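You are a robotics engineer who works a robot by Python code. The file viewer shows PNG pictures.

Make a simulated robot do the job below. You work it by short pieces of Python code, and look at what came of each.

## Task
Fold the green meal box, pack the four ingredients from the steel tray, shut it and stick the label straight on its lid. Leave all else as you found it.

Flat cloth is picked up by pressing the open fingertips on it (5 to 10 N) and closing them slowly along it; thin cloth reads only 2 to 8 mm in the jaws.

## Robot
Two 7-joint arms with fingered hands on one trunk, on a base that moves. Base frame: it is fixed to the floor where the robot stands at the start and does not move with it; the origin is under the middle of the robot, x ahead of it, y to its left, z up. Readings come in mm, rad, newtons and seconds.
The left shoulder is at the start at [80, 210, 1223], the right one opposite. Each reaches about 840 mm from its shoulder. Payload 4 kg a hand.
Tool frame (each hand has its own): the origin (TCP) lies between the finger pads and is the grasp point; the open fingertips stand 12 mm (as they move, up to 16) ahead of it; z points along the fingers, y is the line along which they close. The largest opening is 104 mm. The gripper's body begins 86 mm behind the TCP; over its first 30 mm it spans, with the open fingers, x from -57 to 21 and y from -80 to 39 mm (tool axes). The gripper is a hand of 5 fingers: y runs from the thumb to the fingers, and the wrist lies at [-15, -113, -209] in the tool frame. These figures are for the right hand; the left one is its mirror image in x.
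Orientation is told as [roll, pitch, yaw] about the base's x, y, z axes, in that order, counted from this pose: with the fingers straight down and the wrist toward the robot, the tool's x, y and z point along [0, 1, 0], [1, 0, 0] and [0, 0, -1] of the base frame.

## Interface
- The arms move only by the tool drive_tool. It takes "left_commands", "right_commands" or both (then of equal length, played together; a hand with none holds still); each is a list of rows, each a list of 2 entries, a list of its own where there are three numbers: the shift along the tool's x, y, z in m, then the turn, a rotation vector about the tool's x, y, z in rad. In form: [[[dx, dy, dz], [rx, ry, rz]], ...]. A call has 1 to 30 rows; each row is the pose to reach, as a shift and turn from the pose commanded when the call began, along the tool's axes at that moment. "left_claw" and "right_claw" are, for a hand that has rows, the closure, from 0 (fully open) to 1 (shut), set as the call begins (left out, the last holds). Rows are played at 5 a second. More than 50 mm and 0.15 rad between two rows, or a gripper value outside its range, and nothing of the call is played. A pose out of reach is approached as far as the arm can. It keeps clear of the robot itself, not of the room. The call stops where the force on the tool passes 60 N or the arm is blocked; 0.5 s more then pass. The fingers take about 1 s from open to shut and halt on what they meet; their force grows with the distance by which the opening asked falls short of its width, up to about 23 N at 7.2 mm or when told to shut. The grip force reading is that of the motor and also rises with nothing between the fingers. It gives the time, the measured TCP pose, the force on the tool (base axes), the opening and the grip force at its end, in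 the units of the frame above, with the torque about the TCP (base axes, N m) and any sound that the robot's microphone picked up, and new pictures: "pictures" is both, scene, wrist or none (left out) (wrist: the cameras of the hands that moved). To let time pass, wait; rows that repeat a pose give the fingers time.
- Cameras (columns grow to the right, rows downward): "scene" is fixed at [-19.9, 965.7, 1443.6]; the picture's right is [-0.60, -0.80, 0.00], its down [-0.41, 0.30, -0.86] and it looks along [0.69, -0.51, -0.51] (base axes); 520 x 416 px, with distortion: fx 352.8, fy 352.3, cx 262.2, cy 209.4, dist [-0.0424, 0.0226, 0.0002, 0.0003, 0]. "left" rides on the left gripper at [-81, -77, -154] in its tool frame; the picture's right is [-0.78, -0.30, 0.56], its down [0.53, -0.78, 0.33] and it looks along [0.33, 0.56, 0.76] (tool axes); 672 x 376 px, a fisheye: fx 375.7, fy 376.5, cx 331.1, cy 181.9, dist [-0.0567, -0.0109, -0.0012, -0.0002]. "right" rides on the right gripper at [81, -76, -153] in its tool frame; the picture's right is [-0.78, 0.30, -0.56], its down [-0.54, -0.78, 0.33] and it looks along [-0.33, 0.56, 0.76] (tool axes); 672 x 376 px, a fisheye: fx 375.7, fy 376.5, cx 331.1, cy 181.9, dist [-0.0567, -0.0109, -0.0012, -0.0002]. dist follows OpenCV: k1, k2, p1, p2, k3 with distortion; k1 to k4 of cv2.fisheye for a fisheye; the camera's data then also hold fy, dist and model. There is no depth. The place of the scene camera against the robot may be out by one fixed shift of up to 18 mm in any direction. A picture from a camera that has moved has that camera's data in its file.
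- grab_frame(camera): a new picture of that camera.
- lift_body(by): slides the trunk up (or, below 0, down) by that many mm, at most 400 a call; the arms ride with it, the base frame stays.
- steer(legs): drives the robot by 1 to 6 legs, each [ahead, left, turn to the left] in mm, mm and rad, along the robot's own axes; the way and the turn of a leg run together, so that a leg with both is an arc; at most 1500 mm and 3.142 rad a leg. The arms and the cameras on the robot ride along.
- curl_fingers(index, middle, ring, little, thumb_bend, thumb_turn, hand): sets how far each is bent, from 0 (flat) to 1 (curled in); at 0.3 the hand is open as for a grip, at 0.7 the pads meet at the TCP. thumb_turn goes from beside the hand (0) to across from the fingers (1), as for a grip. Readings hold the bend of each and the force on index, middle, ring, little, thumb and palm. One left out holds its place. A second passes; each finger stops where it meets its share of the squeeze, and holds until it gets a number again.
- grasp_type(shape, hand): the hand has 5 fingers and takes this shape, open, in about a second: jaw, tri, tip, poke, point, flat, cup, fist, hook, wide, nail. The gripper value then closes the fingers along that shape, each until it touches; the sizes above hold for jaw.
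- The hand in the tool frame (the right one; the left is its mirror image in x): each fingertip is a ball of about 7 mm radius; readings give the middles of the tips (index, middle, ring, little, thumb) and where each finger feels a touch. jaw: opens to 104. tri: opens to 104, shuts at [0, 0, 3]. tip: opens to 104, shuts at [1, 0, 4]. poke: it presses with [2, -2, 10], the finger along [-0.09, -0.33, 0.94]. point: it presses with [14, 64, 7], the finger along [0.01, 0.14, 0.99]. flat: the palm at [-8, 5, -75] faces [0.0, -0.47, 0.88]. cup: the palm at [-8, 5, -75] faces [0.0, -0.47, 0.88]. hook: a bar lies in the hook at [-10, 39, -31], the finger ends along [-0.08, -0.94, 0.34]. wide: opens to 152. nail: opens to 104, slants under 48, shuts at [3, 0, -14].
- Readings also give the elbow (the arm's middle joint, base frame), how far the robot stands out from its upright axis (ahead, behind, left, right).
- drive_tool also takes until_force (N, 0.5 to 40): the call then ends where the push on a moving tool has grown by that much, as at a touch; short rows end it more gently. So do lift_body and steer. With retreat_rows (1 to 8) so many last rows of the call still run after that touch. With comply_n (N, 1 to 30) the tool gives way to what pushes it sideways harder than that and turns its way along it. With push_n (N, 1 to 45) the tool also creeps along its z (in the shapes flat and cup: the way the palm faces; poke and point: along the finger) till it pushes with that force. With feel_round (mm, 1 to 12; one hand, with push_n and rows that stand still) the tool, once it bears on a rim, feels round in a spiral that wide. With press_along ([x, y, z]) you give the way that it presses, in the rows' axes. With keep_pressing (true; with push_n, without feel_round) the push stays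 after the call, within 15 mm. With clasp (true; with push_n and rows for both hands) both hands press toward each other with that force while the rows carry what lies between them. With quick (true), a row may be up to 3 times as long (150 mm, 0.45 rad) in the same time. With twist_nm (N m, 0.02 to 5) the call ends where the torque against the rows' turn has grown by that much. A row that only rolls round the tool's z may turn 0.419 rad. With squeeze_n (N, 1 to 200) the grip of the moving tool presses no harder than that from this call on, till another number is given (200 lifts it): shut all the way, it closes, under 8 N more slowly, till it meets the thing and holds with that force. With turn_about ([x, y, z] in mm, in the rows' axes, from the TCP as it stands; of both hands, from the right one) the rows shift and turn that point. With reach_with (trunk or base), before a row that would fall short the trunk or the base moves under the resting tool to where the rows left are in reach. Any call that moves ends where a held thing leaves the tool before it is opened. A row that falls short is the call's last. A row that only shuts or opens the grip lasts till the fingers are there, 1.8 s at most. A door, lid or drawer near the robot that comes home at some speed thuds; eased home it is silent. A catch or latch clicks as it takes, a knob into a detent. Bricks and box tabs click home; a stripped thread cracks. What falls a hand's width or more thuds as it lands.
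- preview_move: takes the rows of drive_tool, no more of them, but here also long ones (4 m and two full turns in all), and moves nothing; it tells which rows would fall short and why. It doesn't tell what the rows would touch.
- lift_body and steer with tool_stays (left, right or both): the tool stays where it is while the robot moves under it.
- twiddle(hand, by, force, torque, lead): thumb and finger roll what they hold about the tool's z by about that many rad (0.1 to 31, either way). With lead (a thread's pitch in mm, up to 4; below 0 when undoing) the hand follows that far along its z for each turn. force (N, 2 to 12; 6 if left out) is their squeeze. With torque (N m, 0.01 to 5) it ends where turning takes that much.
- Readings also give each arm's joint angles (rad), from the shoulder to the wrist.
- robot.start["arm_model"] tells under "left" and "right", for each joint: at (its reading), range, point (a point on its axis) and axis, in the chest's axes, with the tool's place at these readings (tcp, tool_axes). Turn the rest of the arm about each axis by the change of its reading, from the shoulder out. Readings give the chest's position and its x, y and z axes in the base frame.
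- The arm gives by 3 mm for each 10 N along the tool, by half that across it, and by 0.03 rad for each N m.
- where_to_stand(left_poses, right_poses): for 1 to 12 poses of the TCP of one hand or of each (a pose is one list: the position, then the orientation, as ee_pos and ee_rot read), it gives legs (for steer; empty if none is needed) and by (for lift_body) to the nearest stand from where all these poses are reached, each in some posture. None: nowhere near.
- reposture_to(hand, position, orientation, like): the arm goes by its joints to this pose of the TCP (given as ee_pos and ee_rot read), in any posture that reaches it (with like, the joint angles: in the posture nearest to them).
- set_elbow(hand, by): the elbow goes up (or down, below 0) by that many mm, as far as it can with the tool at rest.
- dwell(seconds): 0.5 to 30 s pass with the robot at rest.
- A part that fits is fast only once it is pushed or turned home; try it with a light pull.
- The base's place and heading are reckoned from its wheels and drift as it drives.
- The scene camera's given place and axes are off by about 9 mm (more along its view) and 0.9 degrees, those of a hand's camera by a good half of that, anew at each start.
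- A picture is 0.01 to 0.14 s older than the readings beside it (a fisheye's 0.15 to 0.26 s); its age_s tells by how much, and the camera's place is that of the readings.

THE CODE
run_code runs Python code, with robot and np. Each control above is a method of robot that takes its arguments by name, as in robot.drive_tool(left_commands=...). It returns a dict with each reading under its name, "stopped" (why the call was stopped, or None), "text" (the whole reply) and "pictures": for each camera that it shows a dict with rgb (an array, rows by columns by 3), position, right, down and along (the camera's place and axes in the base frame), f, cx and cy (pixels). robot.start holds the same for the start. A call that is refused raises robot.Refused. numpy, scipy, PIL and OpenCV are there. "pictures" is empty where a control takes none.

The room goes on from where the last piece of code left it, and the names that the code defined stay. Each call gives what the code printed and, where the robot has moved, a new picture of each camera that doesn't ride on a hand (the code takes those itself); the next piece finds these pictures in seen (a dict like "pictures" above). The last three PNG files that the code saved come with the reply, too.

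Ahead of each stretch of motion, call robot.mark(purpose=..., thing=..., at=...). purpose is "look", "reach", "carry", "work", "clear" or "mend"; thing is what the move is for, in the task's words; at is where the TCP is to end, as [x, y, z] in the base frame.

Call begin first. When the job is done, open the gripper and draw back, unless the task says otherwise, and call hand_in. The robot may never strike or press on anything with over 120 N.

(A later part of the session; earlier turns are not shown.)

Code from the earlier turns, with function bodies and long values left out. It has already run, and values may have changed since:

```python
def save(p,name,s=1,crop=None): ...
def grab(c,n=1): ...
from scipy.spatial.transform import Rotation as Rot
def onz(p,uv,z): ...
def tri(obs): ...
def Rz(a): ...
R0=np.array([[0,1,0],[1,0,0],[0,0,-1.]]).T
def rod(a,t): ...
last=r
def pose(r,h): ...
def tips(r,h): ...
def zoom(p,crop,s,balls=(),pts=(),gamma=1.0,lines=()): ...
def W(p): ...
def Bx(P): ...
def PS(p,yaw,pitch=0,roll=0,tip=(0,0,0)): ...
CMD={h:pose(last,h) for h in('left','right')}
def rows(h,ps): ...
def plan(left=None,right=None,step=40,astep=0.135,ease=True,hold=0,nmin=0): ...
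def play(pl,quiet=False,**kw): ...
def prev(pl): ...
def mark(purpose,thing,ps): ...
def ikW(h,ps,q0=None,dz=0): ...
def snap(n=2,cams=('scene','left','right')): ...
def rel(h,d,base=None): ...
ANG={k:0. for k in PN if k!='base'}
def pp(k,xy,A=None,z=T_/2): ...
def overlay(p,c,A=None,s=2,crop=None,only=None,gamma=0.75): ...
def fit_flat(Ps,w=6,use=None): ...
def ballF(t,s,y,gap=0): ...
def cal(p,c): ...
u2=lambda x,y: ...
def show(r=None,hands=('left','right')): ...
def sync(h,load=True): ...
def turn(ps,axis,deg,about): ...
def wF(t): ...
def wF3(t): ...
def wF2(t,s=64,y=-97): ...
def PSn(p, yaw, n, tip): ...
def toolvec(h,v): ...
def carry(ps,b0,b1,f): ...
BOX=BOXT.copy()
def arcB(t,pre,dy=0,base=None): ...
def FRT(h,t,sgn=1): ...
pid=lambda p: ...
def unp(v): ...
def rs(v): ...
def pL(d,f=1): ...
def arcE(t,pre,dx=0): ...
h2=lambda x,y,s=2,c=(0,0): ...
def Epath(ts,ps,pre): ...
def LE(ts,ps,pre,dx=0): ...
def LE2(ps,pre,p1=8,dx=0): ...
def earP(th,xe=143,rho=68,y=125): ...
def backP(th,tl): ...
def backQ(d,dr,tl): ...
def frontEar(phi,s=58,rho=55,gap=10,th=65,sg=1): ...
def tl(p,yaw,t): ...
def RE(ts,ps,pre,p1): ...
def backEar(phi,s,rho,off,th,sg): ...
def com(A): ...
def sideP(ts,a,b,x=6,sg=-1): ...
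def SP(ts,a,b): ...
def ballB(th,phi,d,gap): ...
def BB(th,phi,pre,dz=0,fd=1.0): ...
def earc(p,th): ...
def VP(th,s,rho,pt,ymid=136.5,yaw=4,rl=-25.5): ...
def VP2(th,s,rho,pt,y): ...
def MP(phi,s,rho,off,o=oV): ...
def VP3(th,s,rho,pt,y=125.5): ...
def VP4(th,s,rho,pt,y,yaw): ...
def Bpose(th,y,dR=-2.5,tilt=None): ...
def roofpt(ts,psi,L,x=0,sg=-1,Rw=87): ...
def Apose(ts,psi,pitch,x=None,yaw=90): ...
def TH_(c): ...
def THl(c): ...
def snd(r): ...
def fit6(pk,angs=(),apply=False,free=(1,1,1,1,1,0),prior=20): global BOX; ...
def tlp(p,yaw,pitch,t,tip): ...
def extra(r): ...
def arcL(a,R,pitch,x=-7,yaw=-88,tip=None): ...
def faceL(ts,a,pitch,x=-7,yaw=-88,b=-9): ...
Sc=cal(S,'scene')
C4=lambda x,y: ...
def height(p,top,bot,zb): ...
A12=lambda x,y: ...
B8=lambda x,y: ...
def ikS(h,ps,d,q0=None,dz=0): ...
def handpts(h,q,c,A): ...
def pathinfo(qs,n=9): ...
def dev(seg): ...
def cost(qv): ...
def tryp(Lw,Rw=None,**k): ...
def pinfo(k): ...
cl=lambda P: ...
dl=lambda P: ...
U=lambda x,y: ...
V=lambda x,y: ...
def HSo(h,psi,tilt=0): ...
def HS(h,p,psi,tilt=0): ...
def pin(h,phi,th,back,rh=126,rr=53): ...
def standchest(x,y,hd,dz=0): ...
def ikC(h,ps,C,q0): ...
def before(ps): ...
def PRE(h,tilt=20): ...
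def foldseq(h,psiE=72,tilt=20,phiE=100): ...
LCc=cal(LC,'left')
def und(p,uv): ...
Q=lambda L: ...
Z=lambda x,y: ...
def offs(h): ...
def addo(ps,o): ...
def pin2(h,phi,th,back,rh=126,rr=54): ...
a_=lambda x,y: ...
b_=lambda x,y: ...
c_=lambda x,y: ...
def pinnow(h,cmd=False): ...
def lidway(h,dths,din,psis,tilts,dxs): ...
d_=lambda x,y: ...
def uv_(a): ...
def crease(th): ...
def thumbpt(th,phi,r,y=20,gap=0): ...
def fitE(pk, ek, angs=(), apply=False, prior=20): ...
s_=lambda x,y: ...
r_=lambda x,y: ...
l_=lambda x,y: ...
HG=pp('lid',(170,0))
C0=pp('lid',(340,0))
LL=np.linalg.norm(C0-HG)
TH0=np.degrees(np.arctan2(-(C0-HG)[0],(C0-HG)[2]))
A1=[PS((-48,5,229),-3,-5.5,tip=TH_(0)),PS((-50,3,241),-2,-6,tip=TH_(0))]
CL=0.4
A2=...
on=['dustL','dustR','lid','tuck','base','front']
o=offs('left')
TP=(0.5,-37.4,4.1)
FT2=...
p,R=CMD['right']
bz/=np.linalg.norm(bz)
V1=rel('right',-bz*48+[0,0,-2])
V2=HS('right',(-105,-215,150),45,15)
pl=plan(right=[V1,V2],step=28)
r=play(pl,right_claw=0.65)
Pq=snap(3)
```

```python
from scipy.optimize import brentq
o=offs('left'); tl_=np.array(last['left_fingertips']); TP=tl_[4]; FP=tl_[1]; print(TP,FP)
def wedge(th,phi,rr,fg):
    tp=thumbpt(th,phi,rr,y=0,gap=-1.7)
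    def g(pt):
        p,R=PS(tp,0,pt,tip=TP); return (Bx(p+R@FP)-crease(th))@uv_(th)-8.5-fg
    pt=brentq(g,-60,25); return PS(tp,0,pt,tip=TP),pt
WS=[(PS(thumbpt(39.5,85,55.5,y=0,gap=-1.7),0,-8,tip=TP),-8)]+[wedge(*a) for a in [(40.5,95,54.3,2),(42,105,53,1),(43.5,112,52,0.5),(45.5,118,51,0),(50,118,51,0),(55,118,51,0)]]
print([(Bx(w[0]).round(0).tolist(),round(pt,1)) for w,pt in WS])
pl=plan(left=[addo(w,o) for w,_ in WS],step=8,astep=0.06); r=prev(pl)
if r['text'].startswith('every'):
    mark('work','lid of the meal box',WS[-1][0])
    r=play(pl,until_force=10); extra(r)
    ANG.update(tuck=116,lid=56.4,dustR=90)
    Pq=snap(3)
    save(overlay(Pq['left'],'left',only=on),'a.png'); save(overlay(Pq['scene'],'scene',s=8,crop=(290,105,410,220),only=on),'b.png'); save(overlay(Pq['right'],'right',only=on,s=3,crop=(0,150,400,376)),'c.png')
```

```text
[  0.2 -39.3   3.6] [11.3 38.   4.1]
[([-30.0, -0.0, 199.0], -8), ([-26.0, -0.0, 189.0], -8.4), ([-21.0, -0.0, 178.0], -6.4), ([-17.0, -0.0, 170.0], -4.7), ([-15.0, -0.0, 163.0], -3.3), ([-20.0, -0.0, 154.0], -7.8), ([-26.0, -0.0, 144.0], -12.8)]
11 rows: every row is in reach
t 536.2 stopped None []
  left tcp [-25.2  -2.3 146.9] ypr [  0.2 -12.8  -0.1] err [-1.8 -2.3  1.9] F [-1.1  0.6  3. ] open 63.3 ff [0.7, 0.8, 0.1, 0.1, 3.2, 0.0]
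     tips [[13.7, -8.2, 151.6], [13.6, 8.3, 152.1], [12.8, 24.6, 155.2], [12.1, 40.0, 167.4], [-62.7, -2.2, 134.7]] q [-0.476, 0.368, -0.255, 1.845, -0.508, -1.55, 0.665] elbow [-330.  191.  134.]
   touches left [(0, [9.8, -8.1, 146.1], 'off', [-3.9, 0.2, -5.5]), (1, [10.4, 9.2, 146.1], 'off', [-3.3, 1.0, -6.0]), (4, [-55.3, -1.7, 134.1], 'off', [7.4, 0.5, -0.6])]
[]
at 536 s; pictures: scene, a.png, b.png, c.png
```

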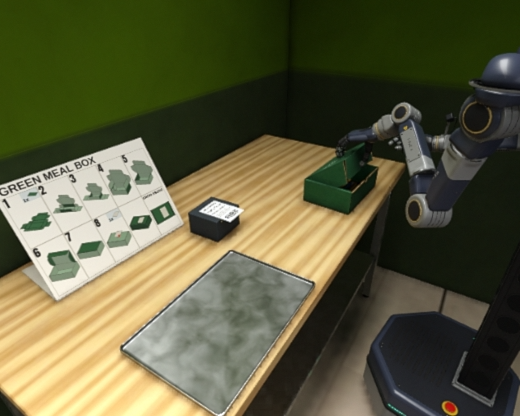

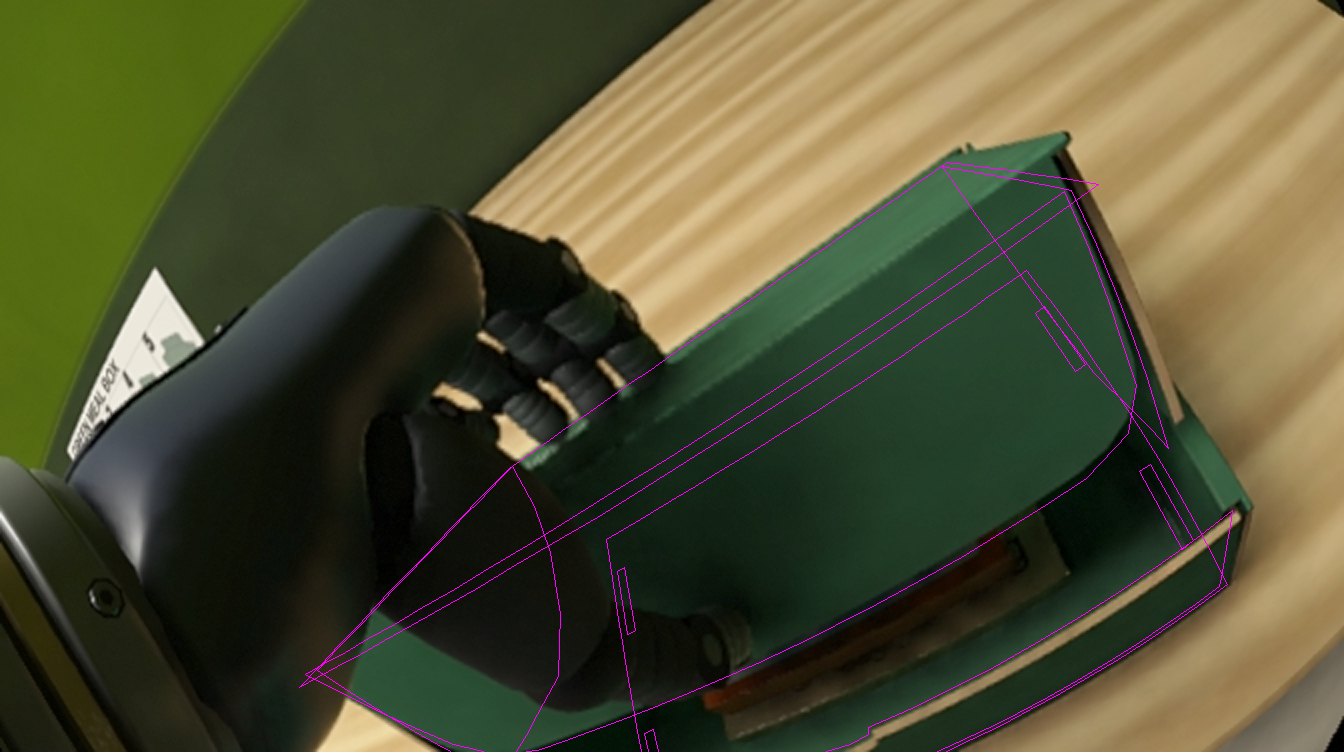

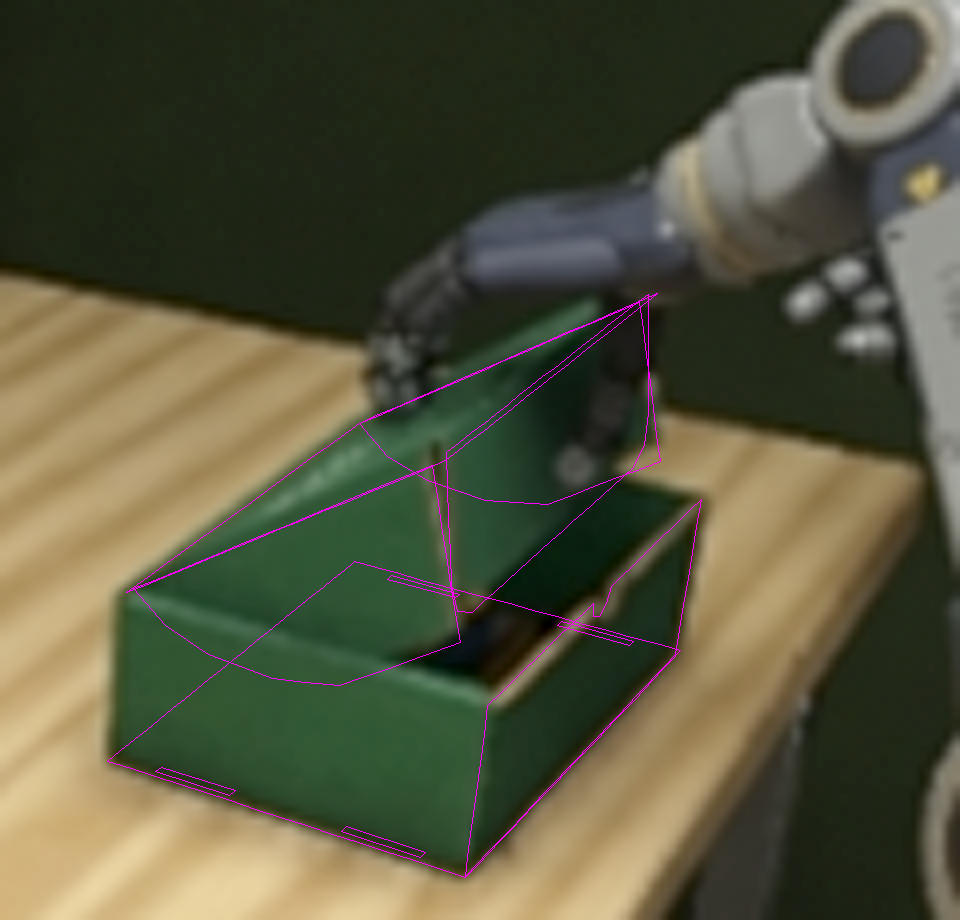

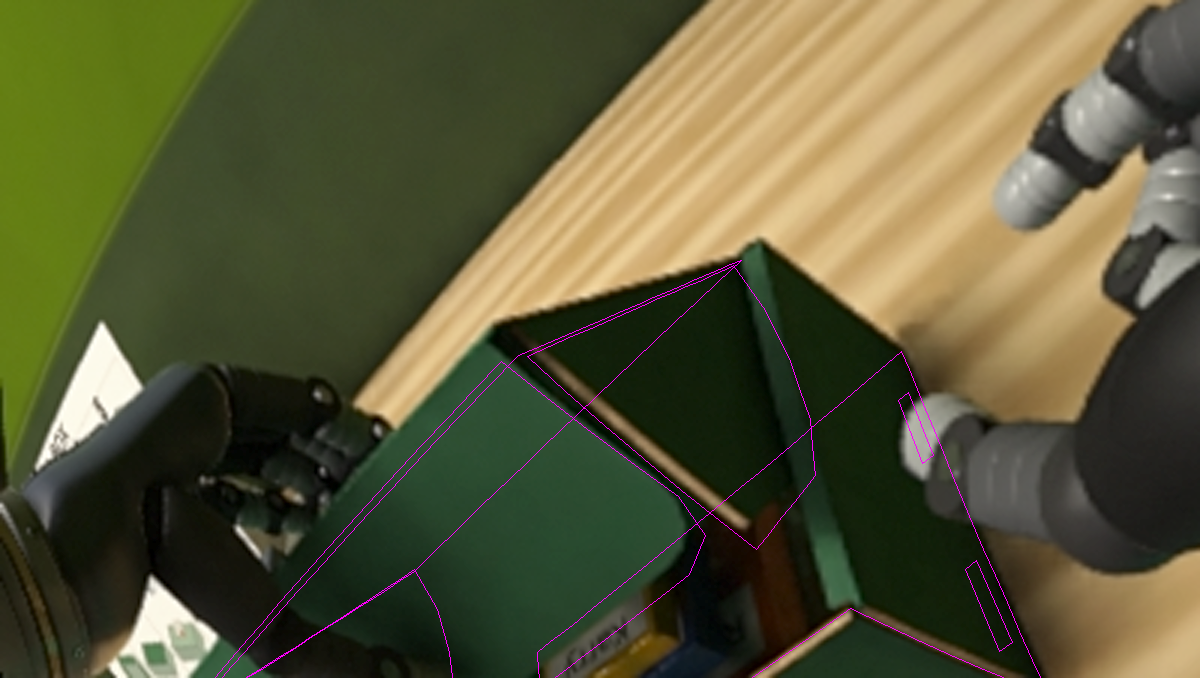

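```python
o=offs('left'); tl_=np.array(last['left_fingertips']); TP=tl_[4]; FP=tl_[1]
tb=Bx(tips(last,'left')); d=tb[1]-HG; rad=np.hypot(d[0],d[2]); thn=np.degrees(np.arctan2(-d[0],d[2])+np.arcsin(8.3/rad)); print('lid angle from the fingers',thn,rad)
def byF(th,s,zt):
    fp=crease(th)-s*uv_(90+th)+8.3*uv_(th)+np.array([0,9,0])
    g=lambda pt: Bx(PS(fp,0,pt,tip=FP)[0]+PS(fp,0,pt,tip=FP)[1]@TP)[2]-zt
    pt=brentq(g,-50,30); return PS(fp,0,pt,tip=FP)
cur_=pose(last,'left')
ST=[turn(cur_,(0,-1,0),a,HG) for a in (4,8,65.5-thn)]+[byF(68.5,61,102),byF(71.5,49,105),byF(76,38,105)]
for w in ST: print(Bx(w[0]+w[1]@FP).round(0),Bx(w[0]+w[1]@TP).round(0),Rot.from_matrix(Rz(-BOX[3])@w[1]@R0.T).as_euler('ZYX',degrees=True).round(0))
pl=plan(left=[addo(w,o) for w in ST],step=8,astep=0.06); r=prev(pl)
if r['text'].startswith('every'):
    mark('work','lid of the meal box',ST[-1])
    r=play(pl,until_force=10); extra(r); snd(r)
    ANG.update(tuck=99,lid=76)
    Pq=snap(3)
    save(overlay(Pq['left'],'left',only=on),'a.png'); save(zoom(cal(Pq['scene'],'scene'),(290,105,410,220),8,gamma=0.7),'b.png'); save(zoom(cal(Pq['right'],'right'),(0,150,400,376),3,gamma=0.6),'c.png')
```

```text
lid angle from the fingers 52.84338128561458 101.33953876852176
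[  9.   8. 147.] [-66.  -2. 124.] [  0. -17.  -0.]
[  5.   8. 141.] [-68.  -2. 113.] [  0. -21.  -0.]
[  1.   8. 134.] [-70.  -2. 100.] [  0. -25.  -0.]
[ -9.   9. 132.] [-82.  -1. 102.] [ -0. -23.   0.]
[-23.   9. 131.] [-97.  -1. 105.] [  0. -19.  -0.]
[-37.   9. 124.] [-113.   -1.  105.] [  0. -14.   0.]
10 rows: every row is in reach
t 539.6 stopped None []
  left tcp [-76.5  -1.  118.3] ypr [ -0.1 -14.6   0.1] err [-2.7 -1.9  2. ] F [ 2.7 -0.2  2.8] open 63.2 ff [0.5, 2.7, 0.0, 0.1, 0.0, 0.0]
     tips [[-38.0, -6.1, 124.1], [-37.1, 10.7, 124.0], [-38.7, 25.7, 127.8], [-39.3, 42.6, 140.5], [-113.6, -0.7, 104.9]] q [-0.527, 0.175, -0.328, 1.943, -0.637, -1.503, 0.789] elbow [-378.  220.  121.]
   touches left [(0, [-38.5, -6.3, 117.7], 'off', [-0.5, -0.2, -6.4]), (1, [-34.9, 11.6, 116.9], 'off', [2.3, 0.9, -7.2])]
[]
[]
at 540 s; pictures: scene, a.png, b.png, c.png
```

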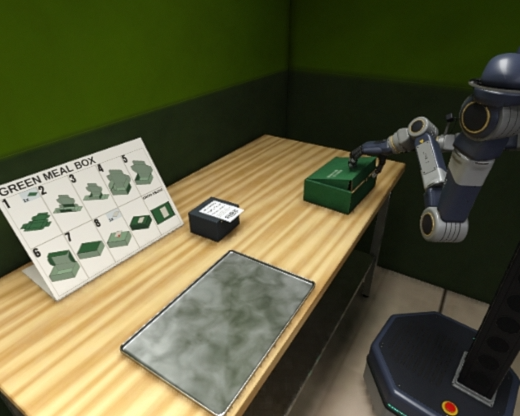

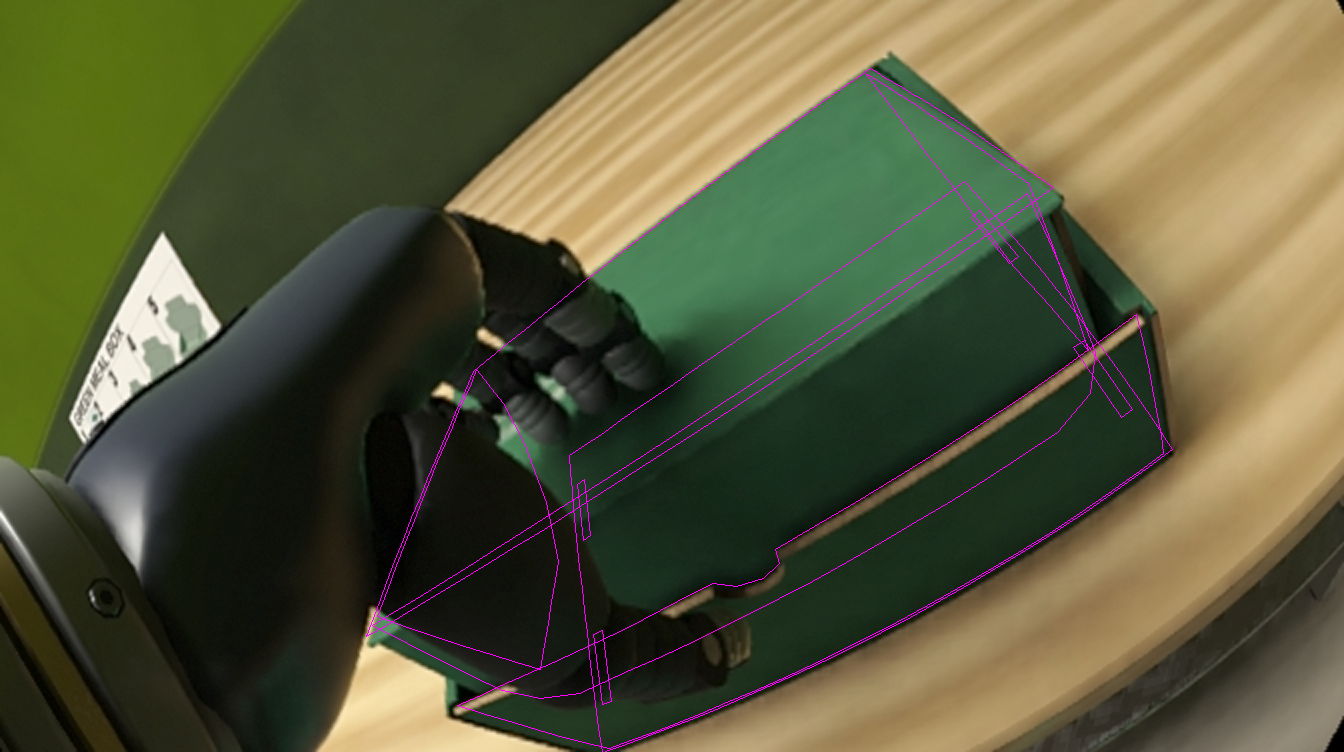

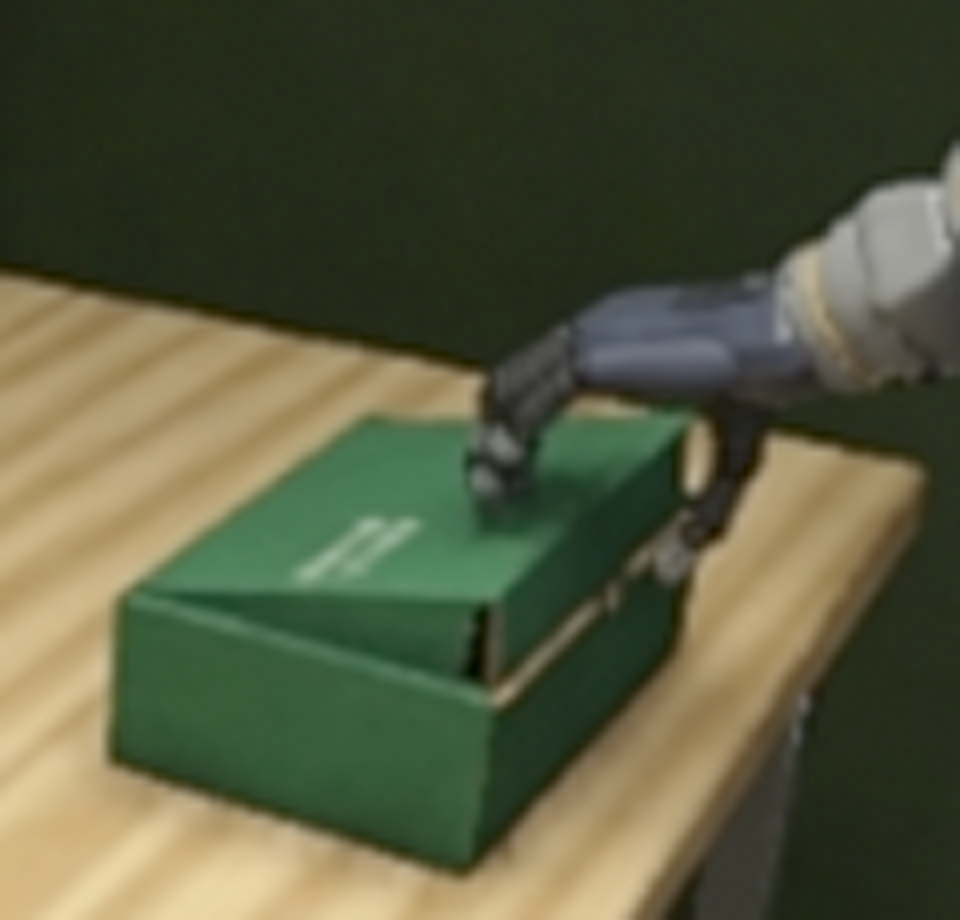

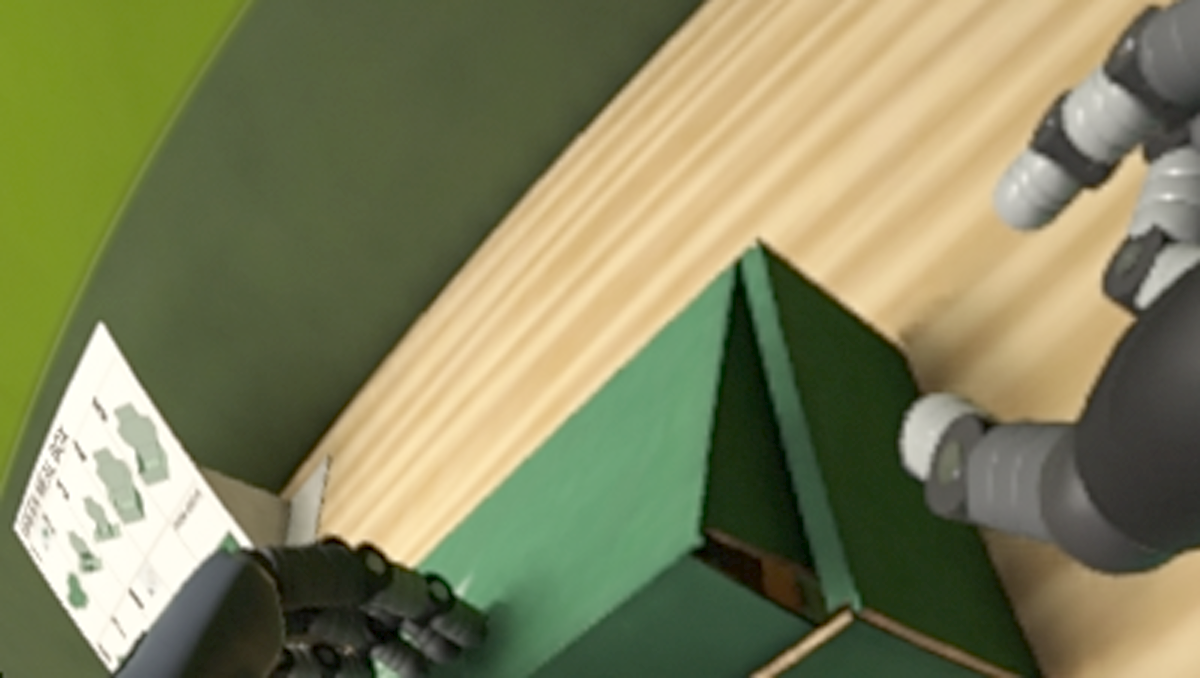

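```python
o=offs('left'); FP=np.array(last['left_fingertips'])[1]
ST=[PS(p,0,pt,tip=FP) for p,pt in [((-39.5,10,113),-12),((-41,10,103),-9),((-42,10,96),-7),((-42,10,91),-6),((-42,10,86),-6),((-42,10,82),-6)]]
mark('work','lid of the meal box',ST[3])
r=play({'left':[addo(w,o) for w in ST]},until_force=10); extra(r); snd(r)
ANG.update(tuck=90,lid=90,back=90)
Pq=snap(3)
save(overlay(Pq['left'],'left',only=['lid','base','front']),'a.png'); save(zoom(cal(Pq['scene'],'scene'),(290,125,410,220),8,gamma=0.7),'b.png'); save(zoom(cal(Pq['right'],'right'),(0,150,400,376),3,gamma=0.6),'c.png')
```

```text
t 541.8 stopped stopped in row 6 (left hand): the force on the tool changed by as much as was asked; the commanded pose now lies on the row's line, as far along as the tool got []
  left tcp [-80.6  -0.3  89.4] ypr [-0.  -6.6 -0.1] err [-0.2  0.1  1.1] F [-0.9  0.6  3.8] open 61.9 ff [0.0, 3.2, 0.1, 0.0, 0.1, 0.0]
     tips [[-42.4, -5.5, 90.0], [-43.4, 10.9, 90.0], [-41.9, 26.3, 93.6], [-40.7, 43.3, 106.1], [-119.2, -0.1, 81.3]] q [-0.508, 0.204, -0.293, 1.878, -0.508, -1.548, 0.764] elbow [-373.  219.  123.]
   touches left [(1, [-43.2, 9.0, 82.1], 'off', [0.2, -1.9, -7.9])]
["stopped in row 6 (left hand): the force on the tool changed by as much as was asked; the commanded pose now lies on the row's line, as far along as the tool got"]
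[]
at 542 s; pictures: scene, a.png, b.png, c.png
```

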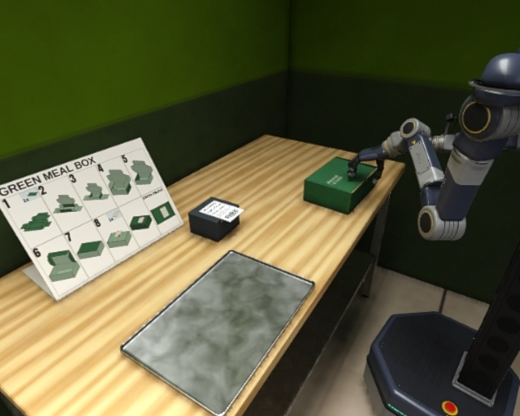

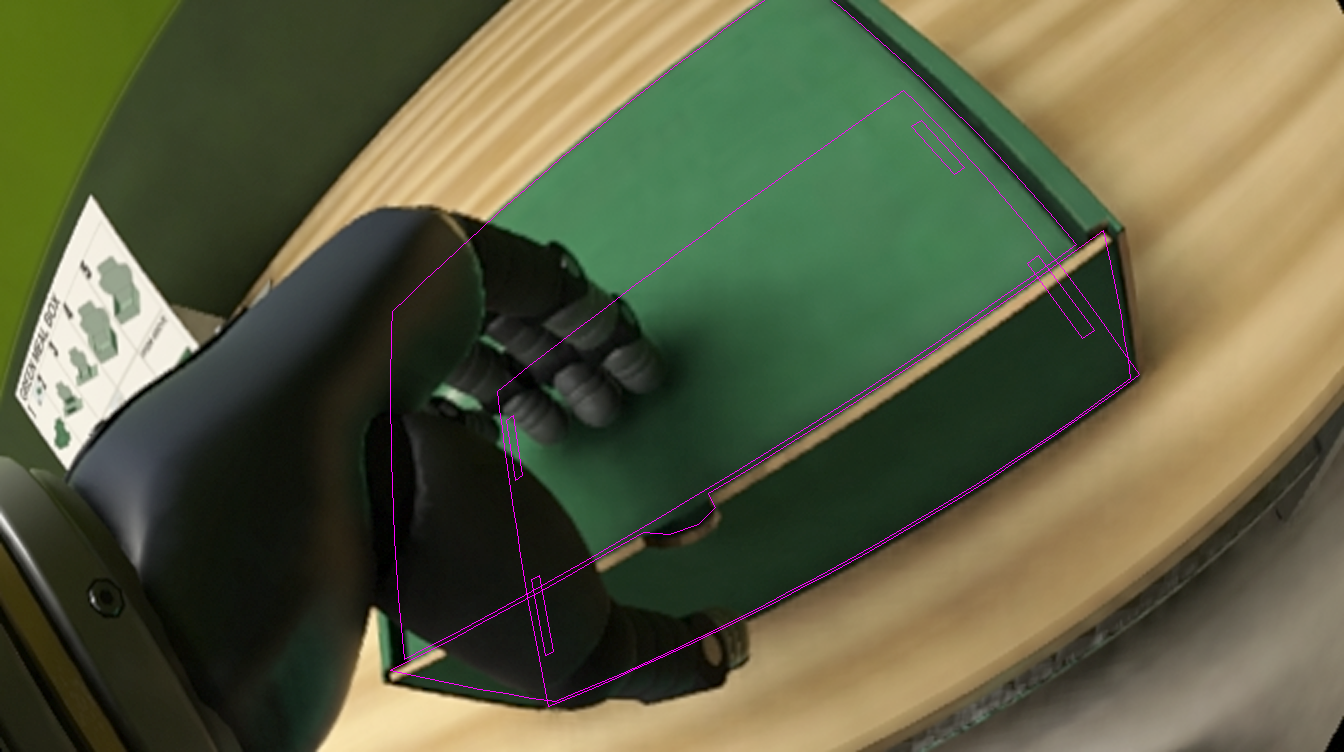

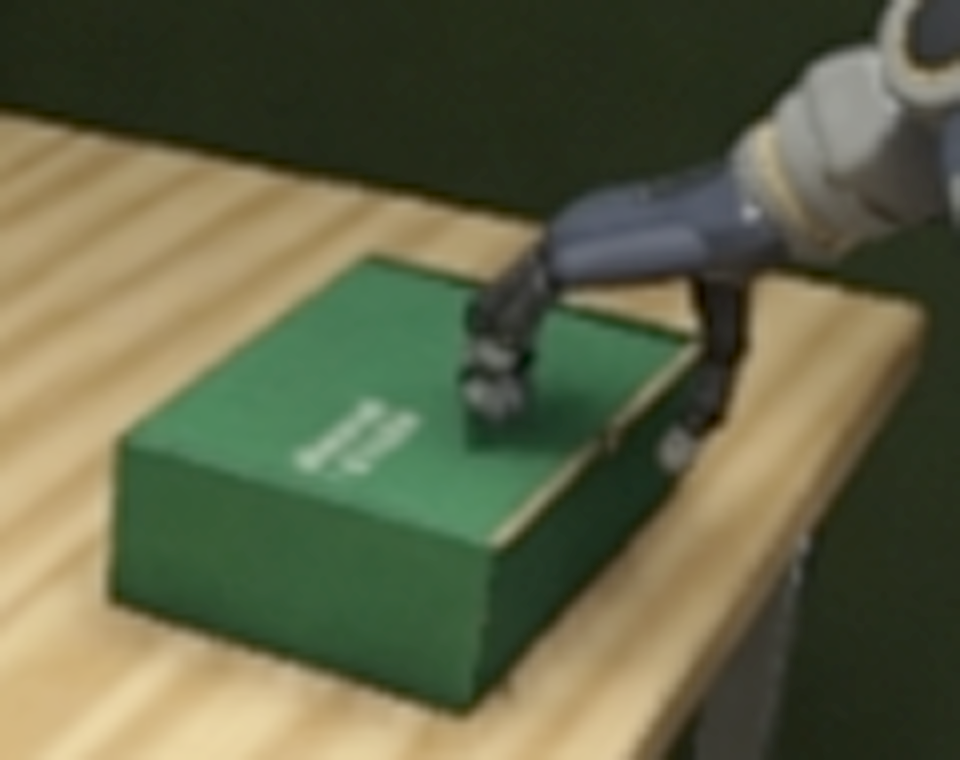

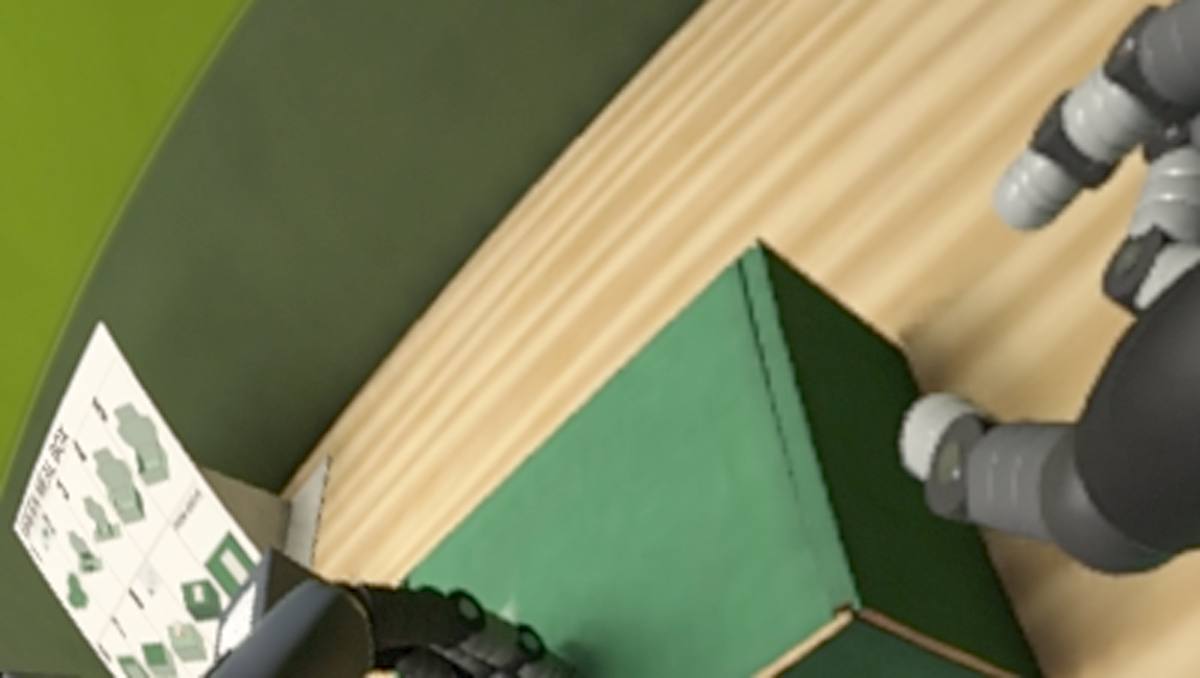

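```python
e_=lambda x,y:h2(x,y,14,(175,185)); f_=lambda x,y:h2(x,y,6,(0,0))
for k,(u,v) in {'label far-left':((330,372),(723,600)),'label near-left':((770,527),(520,1030)),'disp far-left':((188,392),(688,526)),'disp near-left':((590,520),(495,882)),'disp far-right':((510,163),(1185,600))}.items():
    X,e=tri([(Sc,e_(*u)),(LCc,f_(*v))]); print(k,Bx(X).round(1),e)
for z in (66,70,74):
    P=np.array([Bx(onz(Sc,e_(*u),BOX[2]+z)) for u in [(330,372),(548,212),(970,352),(770,527)]]); print('label',z,P[:,:2].round(1).tolist(),np.linalg.norm(P-np.roll(P,-1,0),axis=1).round(1))
    P=np.array([Bx(onz(Sc,e_(*u),BOX[2]+z)) for u in [(188,392),(510,163),(893,275),(590,520)]]); print('disp',z,P[:,:2].round(1).tolist(),np.linalg.norm(P-np.roll(P,-1,0),axis=1).round(1))
print('bottom',[Bx(onz(Sc,e_(*u),BOX[2])).round(1).tolist() for u in [(222,660),(598,802),(905,540)]])
print('robot',Bx([*last['robot x, y, heading'][:2],800]).round(0),np.degrees(last['robot x, y, heading'][2]-BOX[3]), BOX)
print(last['right_joint angles'])
```

```text
label far-left [251.2 486.3  74.1] [1.4, 1.4]
label near-left [136.3 475.5  72.3] [0.3, 0.3]
disp far-left [274.1 507.3  71.8] [1.1, 1.1]
disp near-left [166.4 496.8  73.4] [1.2, 1.2]
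disp far-right [284.4 392.1  72.1] [2.3, 2.3]
label 66 [[263.6, 475.9], [272.7, 394.4], [152.9, 387.8], [143.4, 468.1]] [ 82.  120.   80.8 120.5]
disp 66 [[283.2, 500.0], [296.1, 382.0], [188.3, 371.0], [176.1, 487.8]] [118.8 108.4 117.4 107.8]
label 70 [[258.6, 480.4], [267.6, 399.6], [148.7, 392.9], [139.2, 472.6]] [ 81.4 119.1  80.3 119.6]
disp 70 [[278.1, 504.4], [290.9, 387.2], [183.8, 376.3], [171.8, 492.3]] [117.9 107.7 116.6 107. ]
label 74 [[253.6, 485.0], [262.6, 404.7], [144.5, 398.1], [135.1, 477.2]] [ 80.8 118.3  79.7 118.8]
disp 74 [[273.0, 508.8], [285.7, 392.4], [179.4, 381.6], [167.4, 496.7]] [117.1 106.9 115.7 106.3]
bottom [[277.2, 505.7, 0.0], [171.8, 497.2, 0.0], [182.0, 378.4, 0.0]]
robot [-509.   31.   -0.] -4.672810098735284 [711.23  18.15 800.2    0.29]
[-0.801, -0.831, 0.674, 2.046, -0.576, 0.005, 2.471]
at 542 s; pictures: none, as the robot has not moved
```

```python
def PUo(yaw,beta,roll=0):
    b=np.radians(beta); z=np.array([np.cos(b),0,-np.sin(b)]); y=np.array([-np.sin(b),0,-np.cos(b)])
    return Rz(BOX[3]+np.radians(yaw))@rod(z,np.radians(roll))@np.c_[np.cross(y,z),y,z]
PJ=np.array([0,0,3.5])
def PU(p,yaw,beta,roll=0,tip=PJ):
    R=PUo(yaw,beta,roll); return (W(p)-R@np.array(tip,float),R)
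for dl_ in (-60,-30,0,25):
    for seed in ([0.3,0.6,-0.2,1.3,0.2,-1.3,2.6],[0.3,0.9,-0.9,1.3,0.4,-1.3,-2.4]):
        q,ep,er,J=ikW('left',PU((153,439,73),5+dl_,20),seed); q2,ep2,er2,J2=ikW('left',PU((-45,-19,110),dl_,22),q)
        print(dl_,'pick',q.round(2),round(ep,1),round(er,2),J[3].round(0),'| place',q2.round(2),round(ep2,1),round(er2,2),J2[3].round(0))
```

```text
-60 pick [ 0.69  1.15  0.11  0.26  0.48 -1.45  1.46] 0.0 0.0 [-192.  383.  281.] | place [-1.37  1.1   1.73  1.85 -0.53 -1.52  1.64] 0.0 0.0 [-400.  -35.  286.]
-60 pick [ 0.83  1.24 -1.28  0.26 -1.34  1.3  -1.61] 0.0 0.0 [-218.  440.  319.] | place [ 0.67  1.17 -1.78  1.85 -2.18  0.98  0.34] 0.0 0.0 [-190.  403.  309.]
-30 pick [ 0.17  1.04  1.25  0.95 -0.38 -1.42  1.67] 0.0 0.0 [-156.  237.  263.] | place [-1.51  1.55  2.06  1.89 -0.82 -0.83  1.94] 0.0 0.0 [-435.  -66.  423.]
-30 pick [ 1.21  1.55 -2.09  1.26  1.35 -0.37 -2.98] 73.4 0.37 [-299.  512.  426.] | place [ 0.39  1.29 -1.88  1.89  0.68 -1.19 -1.85] 0.0 0.0 [-140.  338.  345.]
0 pick [-0.15  1.14  1.59  1.2  -0.66 -1.08  2.06] 0.0 0.0 [-151.  150.  295.] | place [-1.48  1.77  2.27  1.73 -1.57 -0.32  2.98] 2.6 0.01 [-425.  -58.  492.]
0 pick [ 1.12  1.29 -1.81  1.2   1.13 -0.72 -2.69] 0.0 0.0 [-281.  493.  342.] | place [ 0.1   1.2  -1.72  1.71  0.65 -1.58 -1.38] 0.0 0.0 [-131.  258.  315.]
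25 pick [-0.28  1.26  1.77  1.17 -1.08 -0.75  2.64] 0.0 0.0 [-150.  112.  334.] | place [-1.64  1.23  1.65  1.44  1.52  1.06  0.8 ] 0.0 0.0 [-474.  -44.  322.]
25 pick [ 0.97  1.15 -1.6   1.17  0.7  -1.04 -2.11] 0.0 0.0 [-253.  459.  300.] | place [-0.11  1.23 -1.64  1.44  0.78 -1.74 -1.05] 0.0 0.0 [-130.  197.  322.]
at 542 s; pictures: none, as the robot has not moved
```

```python
DL=10
U1=rel('left',(-3,6,28)); U2=rel('left',(-6,30,62))
mark('clear','lid of the meal box',U2)
r=play({'left':[rel('left',(0,0,7)),U1,U2]}); extra(r); snd(r)
Pq=snap(3)
save(zoom(cal(Pq['left'],'left'),(0,0,672,376),2,gamma=0.7),'a.png'); save(zoom(cal(Pq['scene'],'scene'),(290,125,410,220),8,gamma=0.7),'b.png'); save(zoom(cal(Pq['right'],'right'),(100,200,400,376),4,gamma=0.6),'c.png')
LPRE=PU((108,431,86),5+DL,20)
def rollpath(a,b,n,sgn,pos):
    rv=Rot.from_matrix(b[1]@a[1].T).as_rotvec(); an=np.linalg.norm(rv); ax=rv/an
    handax=a[1]@np.array([0,0.6,0.8])
    if np.sign(ax@handax)!=sgn: ax=-ax; an=2*np.pi-an
    print('turn',np.degrees(an).round(0))
    return [(pos(f),rod(ax,an*f)@a[1]) for f in np.linspace(0,1,n+1)[1:]]
a=CMD['left']
pos=lambda f: a[0]+(LPRE[0]-a[0])*f+W([-55,45,62])*np.sin(np.pi*f)-W([0,0,0])*np.sin(np.pi*f)
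for sgn in (1,-1):
    Lw=rollpath(a,LPRE,6,sgn,pos); pl=plan(left=Lw,step=40,astep=0.14); print(sgn,end=' '); prev(pl)
    print([Bx(w[0]).round(0).tolist() for w in Lw], (Rz(-BOX[3])@Lw[2][1][:,0]).round(2))
```

```text
t 542.9 stopped None []
  left tcp [-85.9  31.2 149.2] ypr [-0.1 -5.7  0.1] err [ 0.5  1.7 -1.1] F [-0.5 -1.5 -0.1] open 62.7 ff [0.1, 0.2, 0.0, 0.1, 0.0, 0.0]
     tips [[-47.9, 24.9, 149.2], [-46.9, 42.2, 149.8], [-47.1, 57.9, 152.8], [-45.7, 74.8, 165.4], [-124.6, 31.5, 141.7]] q [-0.466, 0.284, -0.257, 2.049, -0.454, -1.747, 0.599] elbow [-351.  206.  128.]
[]
[]
turn 168.0
1 22 rows: every row is in reach
[[-82.0, 119.0, 171.0], [-70.0, 202.0, 183.0], [-46.0, 275.0, 181.0], [-7.0, 336.0, 162.0], [45.0, 386.0, 129.0], [105.0, 430.0, 87.0]] [0.82 0.11 0.55]
turn 192.0
-1 25 rows: every row is in reach
[[-82.0, 119.0, 171.0], [-70.0, 202.0, 183.0], [-46.0, 275.0, 181.0], [-7.0, 336.0, 162.0], [45.0, 386.0, 129.0], [105.0, 430.0, 87.0]] [-0.72 -0.1  -0.68]
at 543 s; pictures: scene, a.png, b.png, c.png
```

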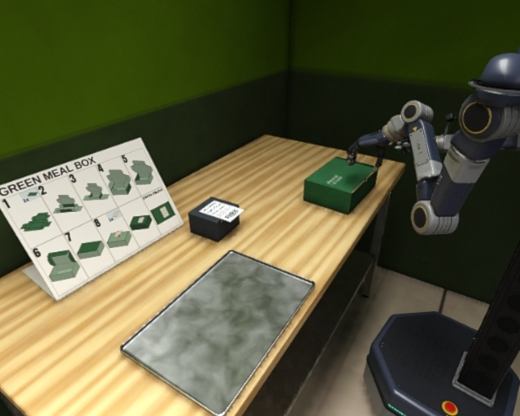

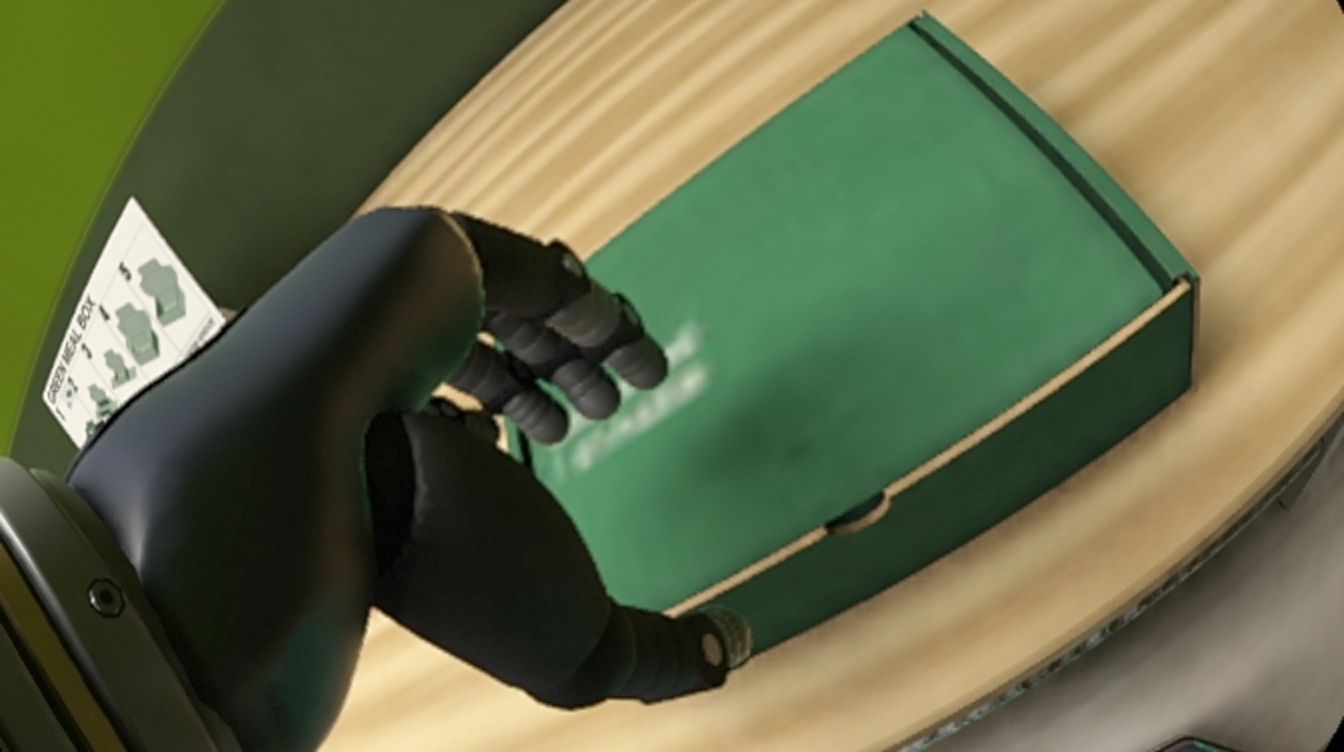

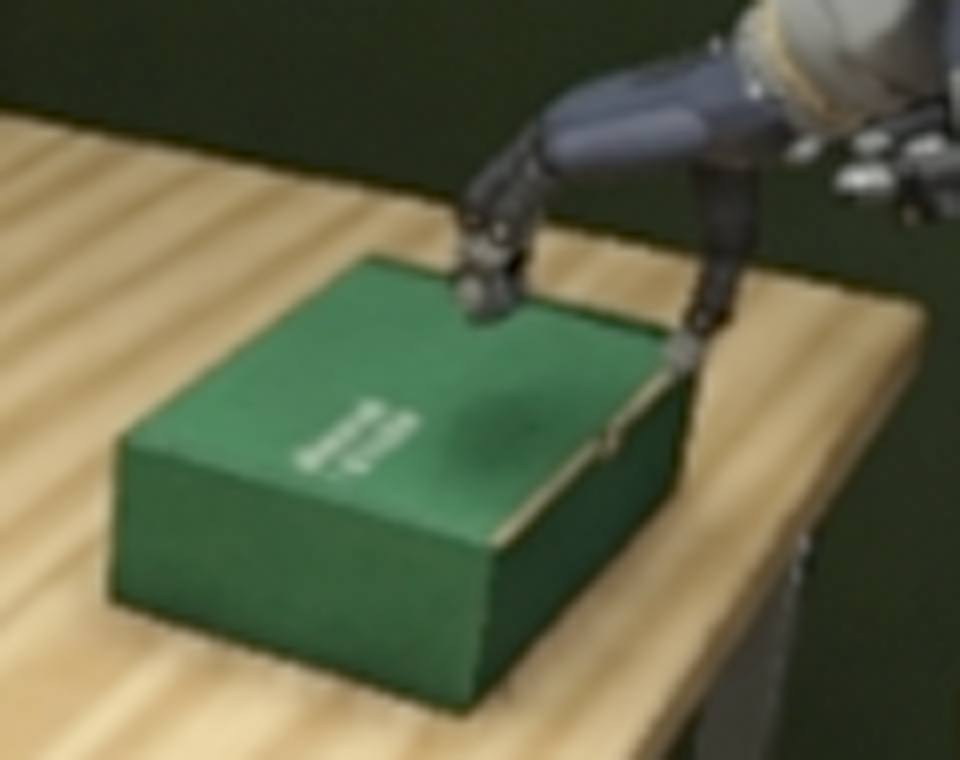

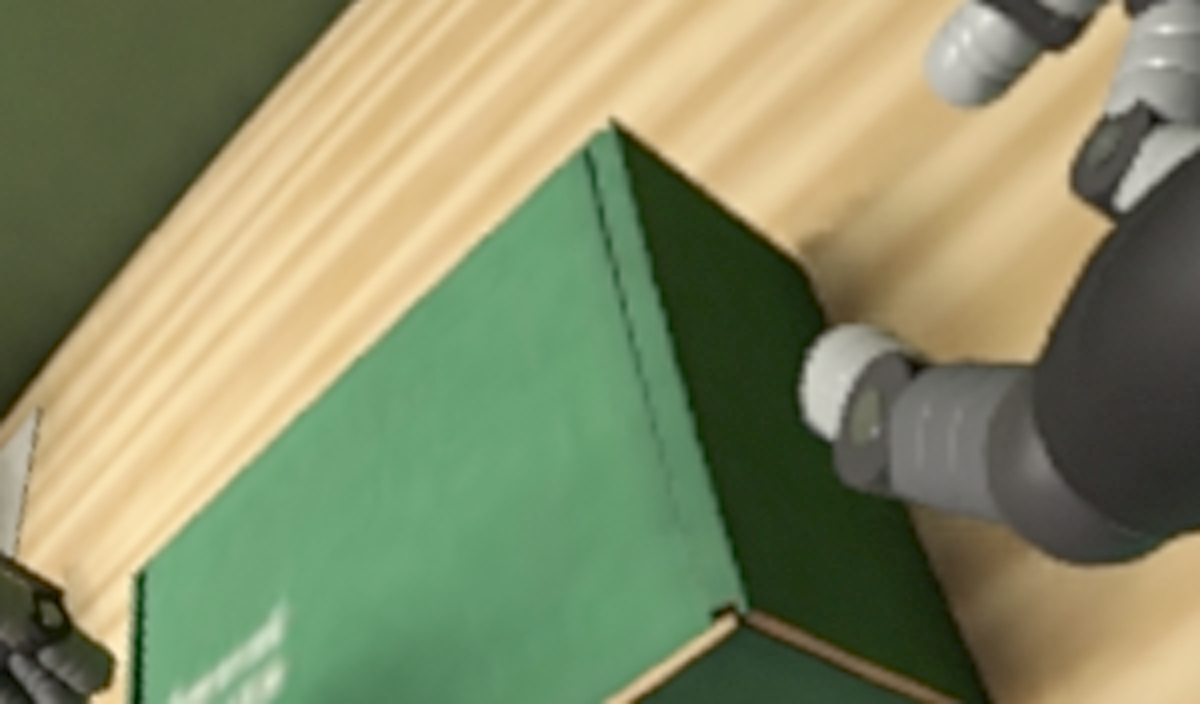

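```python
Lw=rollpath(a,LPRE,6,1,pos); pl=plan(left=Lw,step=40,astep=0.14)
ex=[PU((153,439,73),5+DL,20),PU((130,437,130),5+DL,15),PU((20,250,190),DL,15),PU((-45,-19,170),DL,22),PU((-45,-19,108),DL,24),PU((-110,-25,112),DL,24)]
r=robot.preview_move(left_commands=rows('left',pl['left']+ex)); t=r['text'].split('\n')[0]; print(t[:250])
if t.startswith('every'):
    mark('reach','label',LPRE)
    r=play(pl,left_claw=0.62); extra(r)
    L3=grab('left',5); L3c=cal(L3,'left')
    LB=W(np.array([(251.2,486.3,73),(260.3,406,73),(145,397,73),(136.3,475.5,73)]))
    save(zoom(L3c,(0,0,672,376),2,lines=[dl(cl(LB))],balls=tips(last,'left')[[0,1,2,4]],gamma=1),'a.png')
    save(zoom(cal(grab('scene',3),'scene'),(165,140,325,270),6,lines=[dl(cl(LB))],balls=tips(last,'left')[[0,1,2,4]]),'b.png')
```

```text
turn 168.0
every row is in reach
t 548.4 stopped None []
  left tcp [105.5 431.   87.1] ypr [-166.1   69.4   -0.9] err [ 0.7  0.8 -0.1] F [-0.2  0.7 -1. ] open 39.6 ff [0.0, 0.0, 0.0, 0.1, 0.1, 0.2]
     tips [[99.1, 435.2, 60.2], [102.0, 418.8, 60.8], [103.5, 402.5, 62.2], [95.7, 384.2, 64.0], [118.1, 434.8, 112.0]] q [0.897, 0.548, -0.654, 1.45, 0.262, -1.321, -3.012] elbow [-321.  349.  158.]
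[]
at 548 s; pictures: scene, a.png, b.png
```

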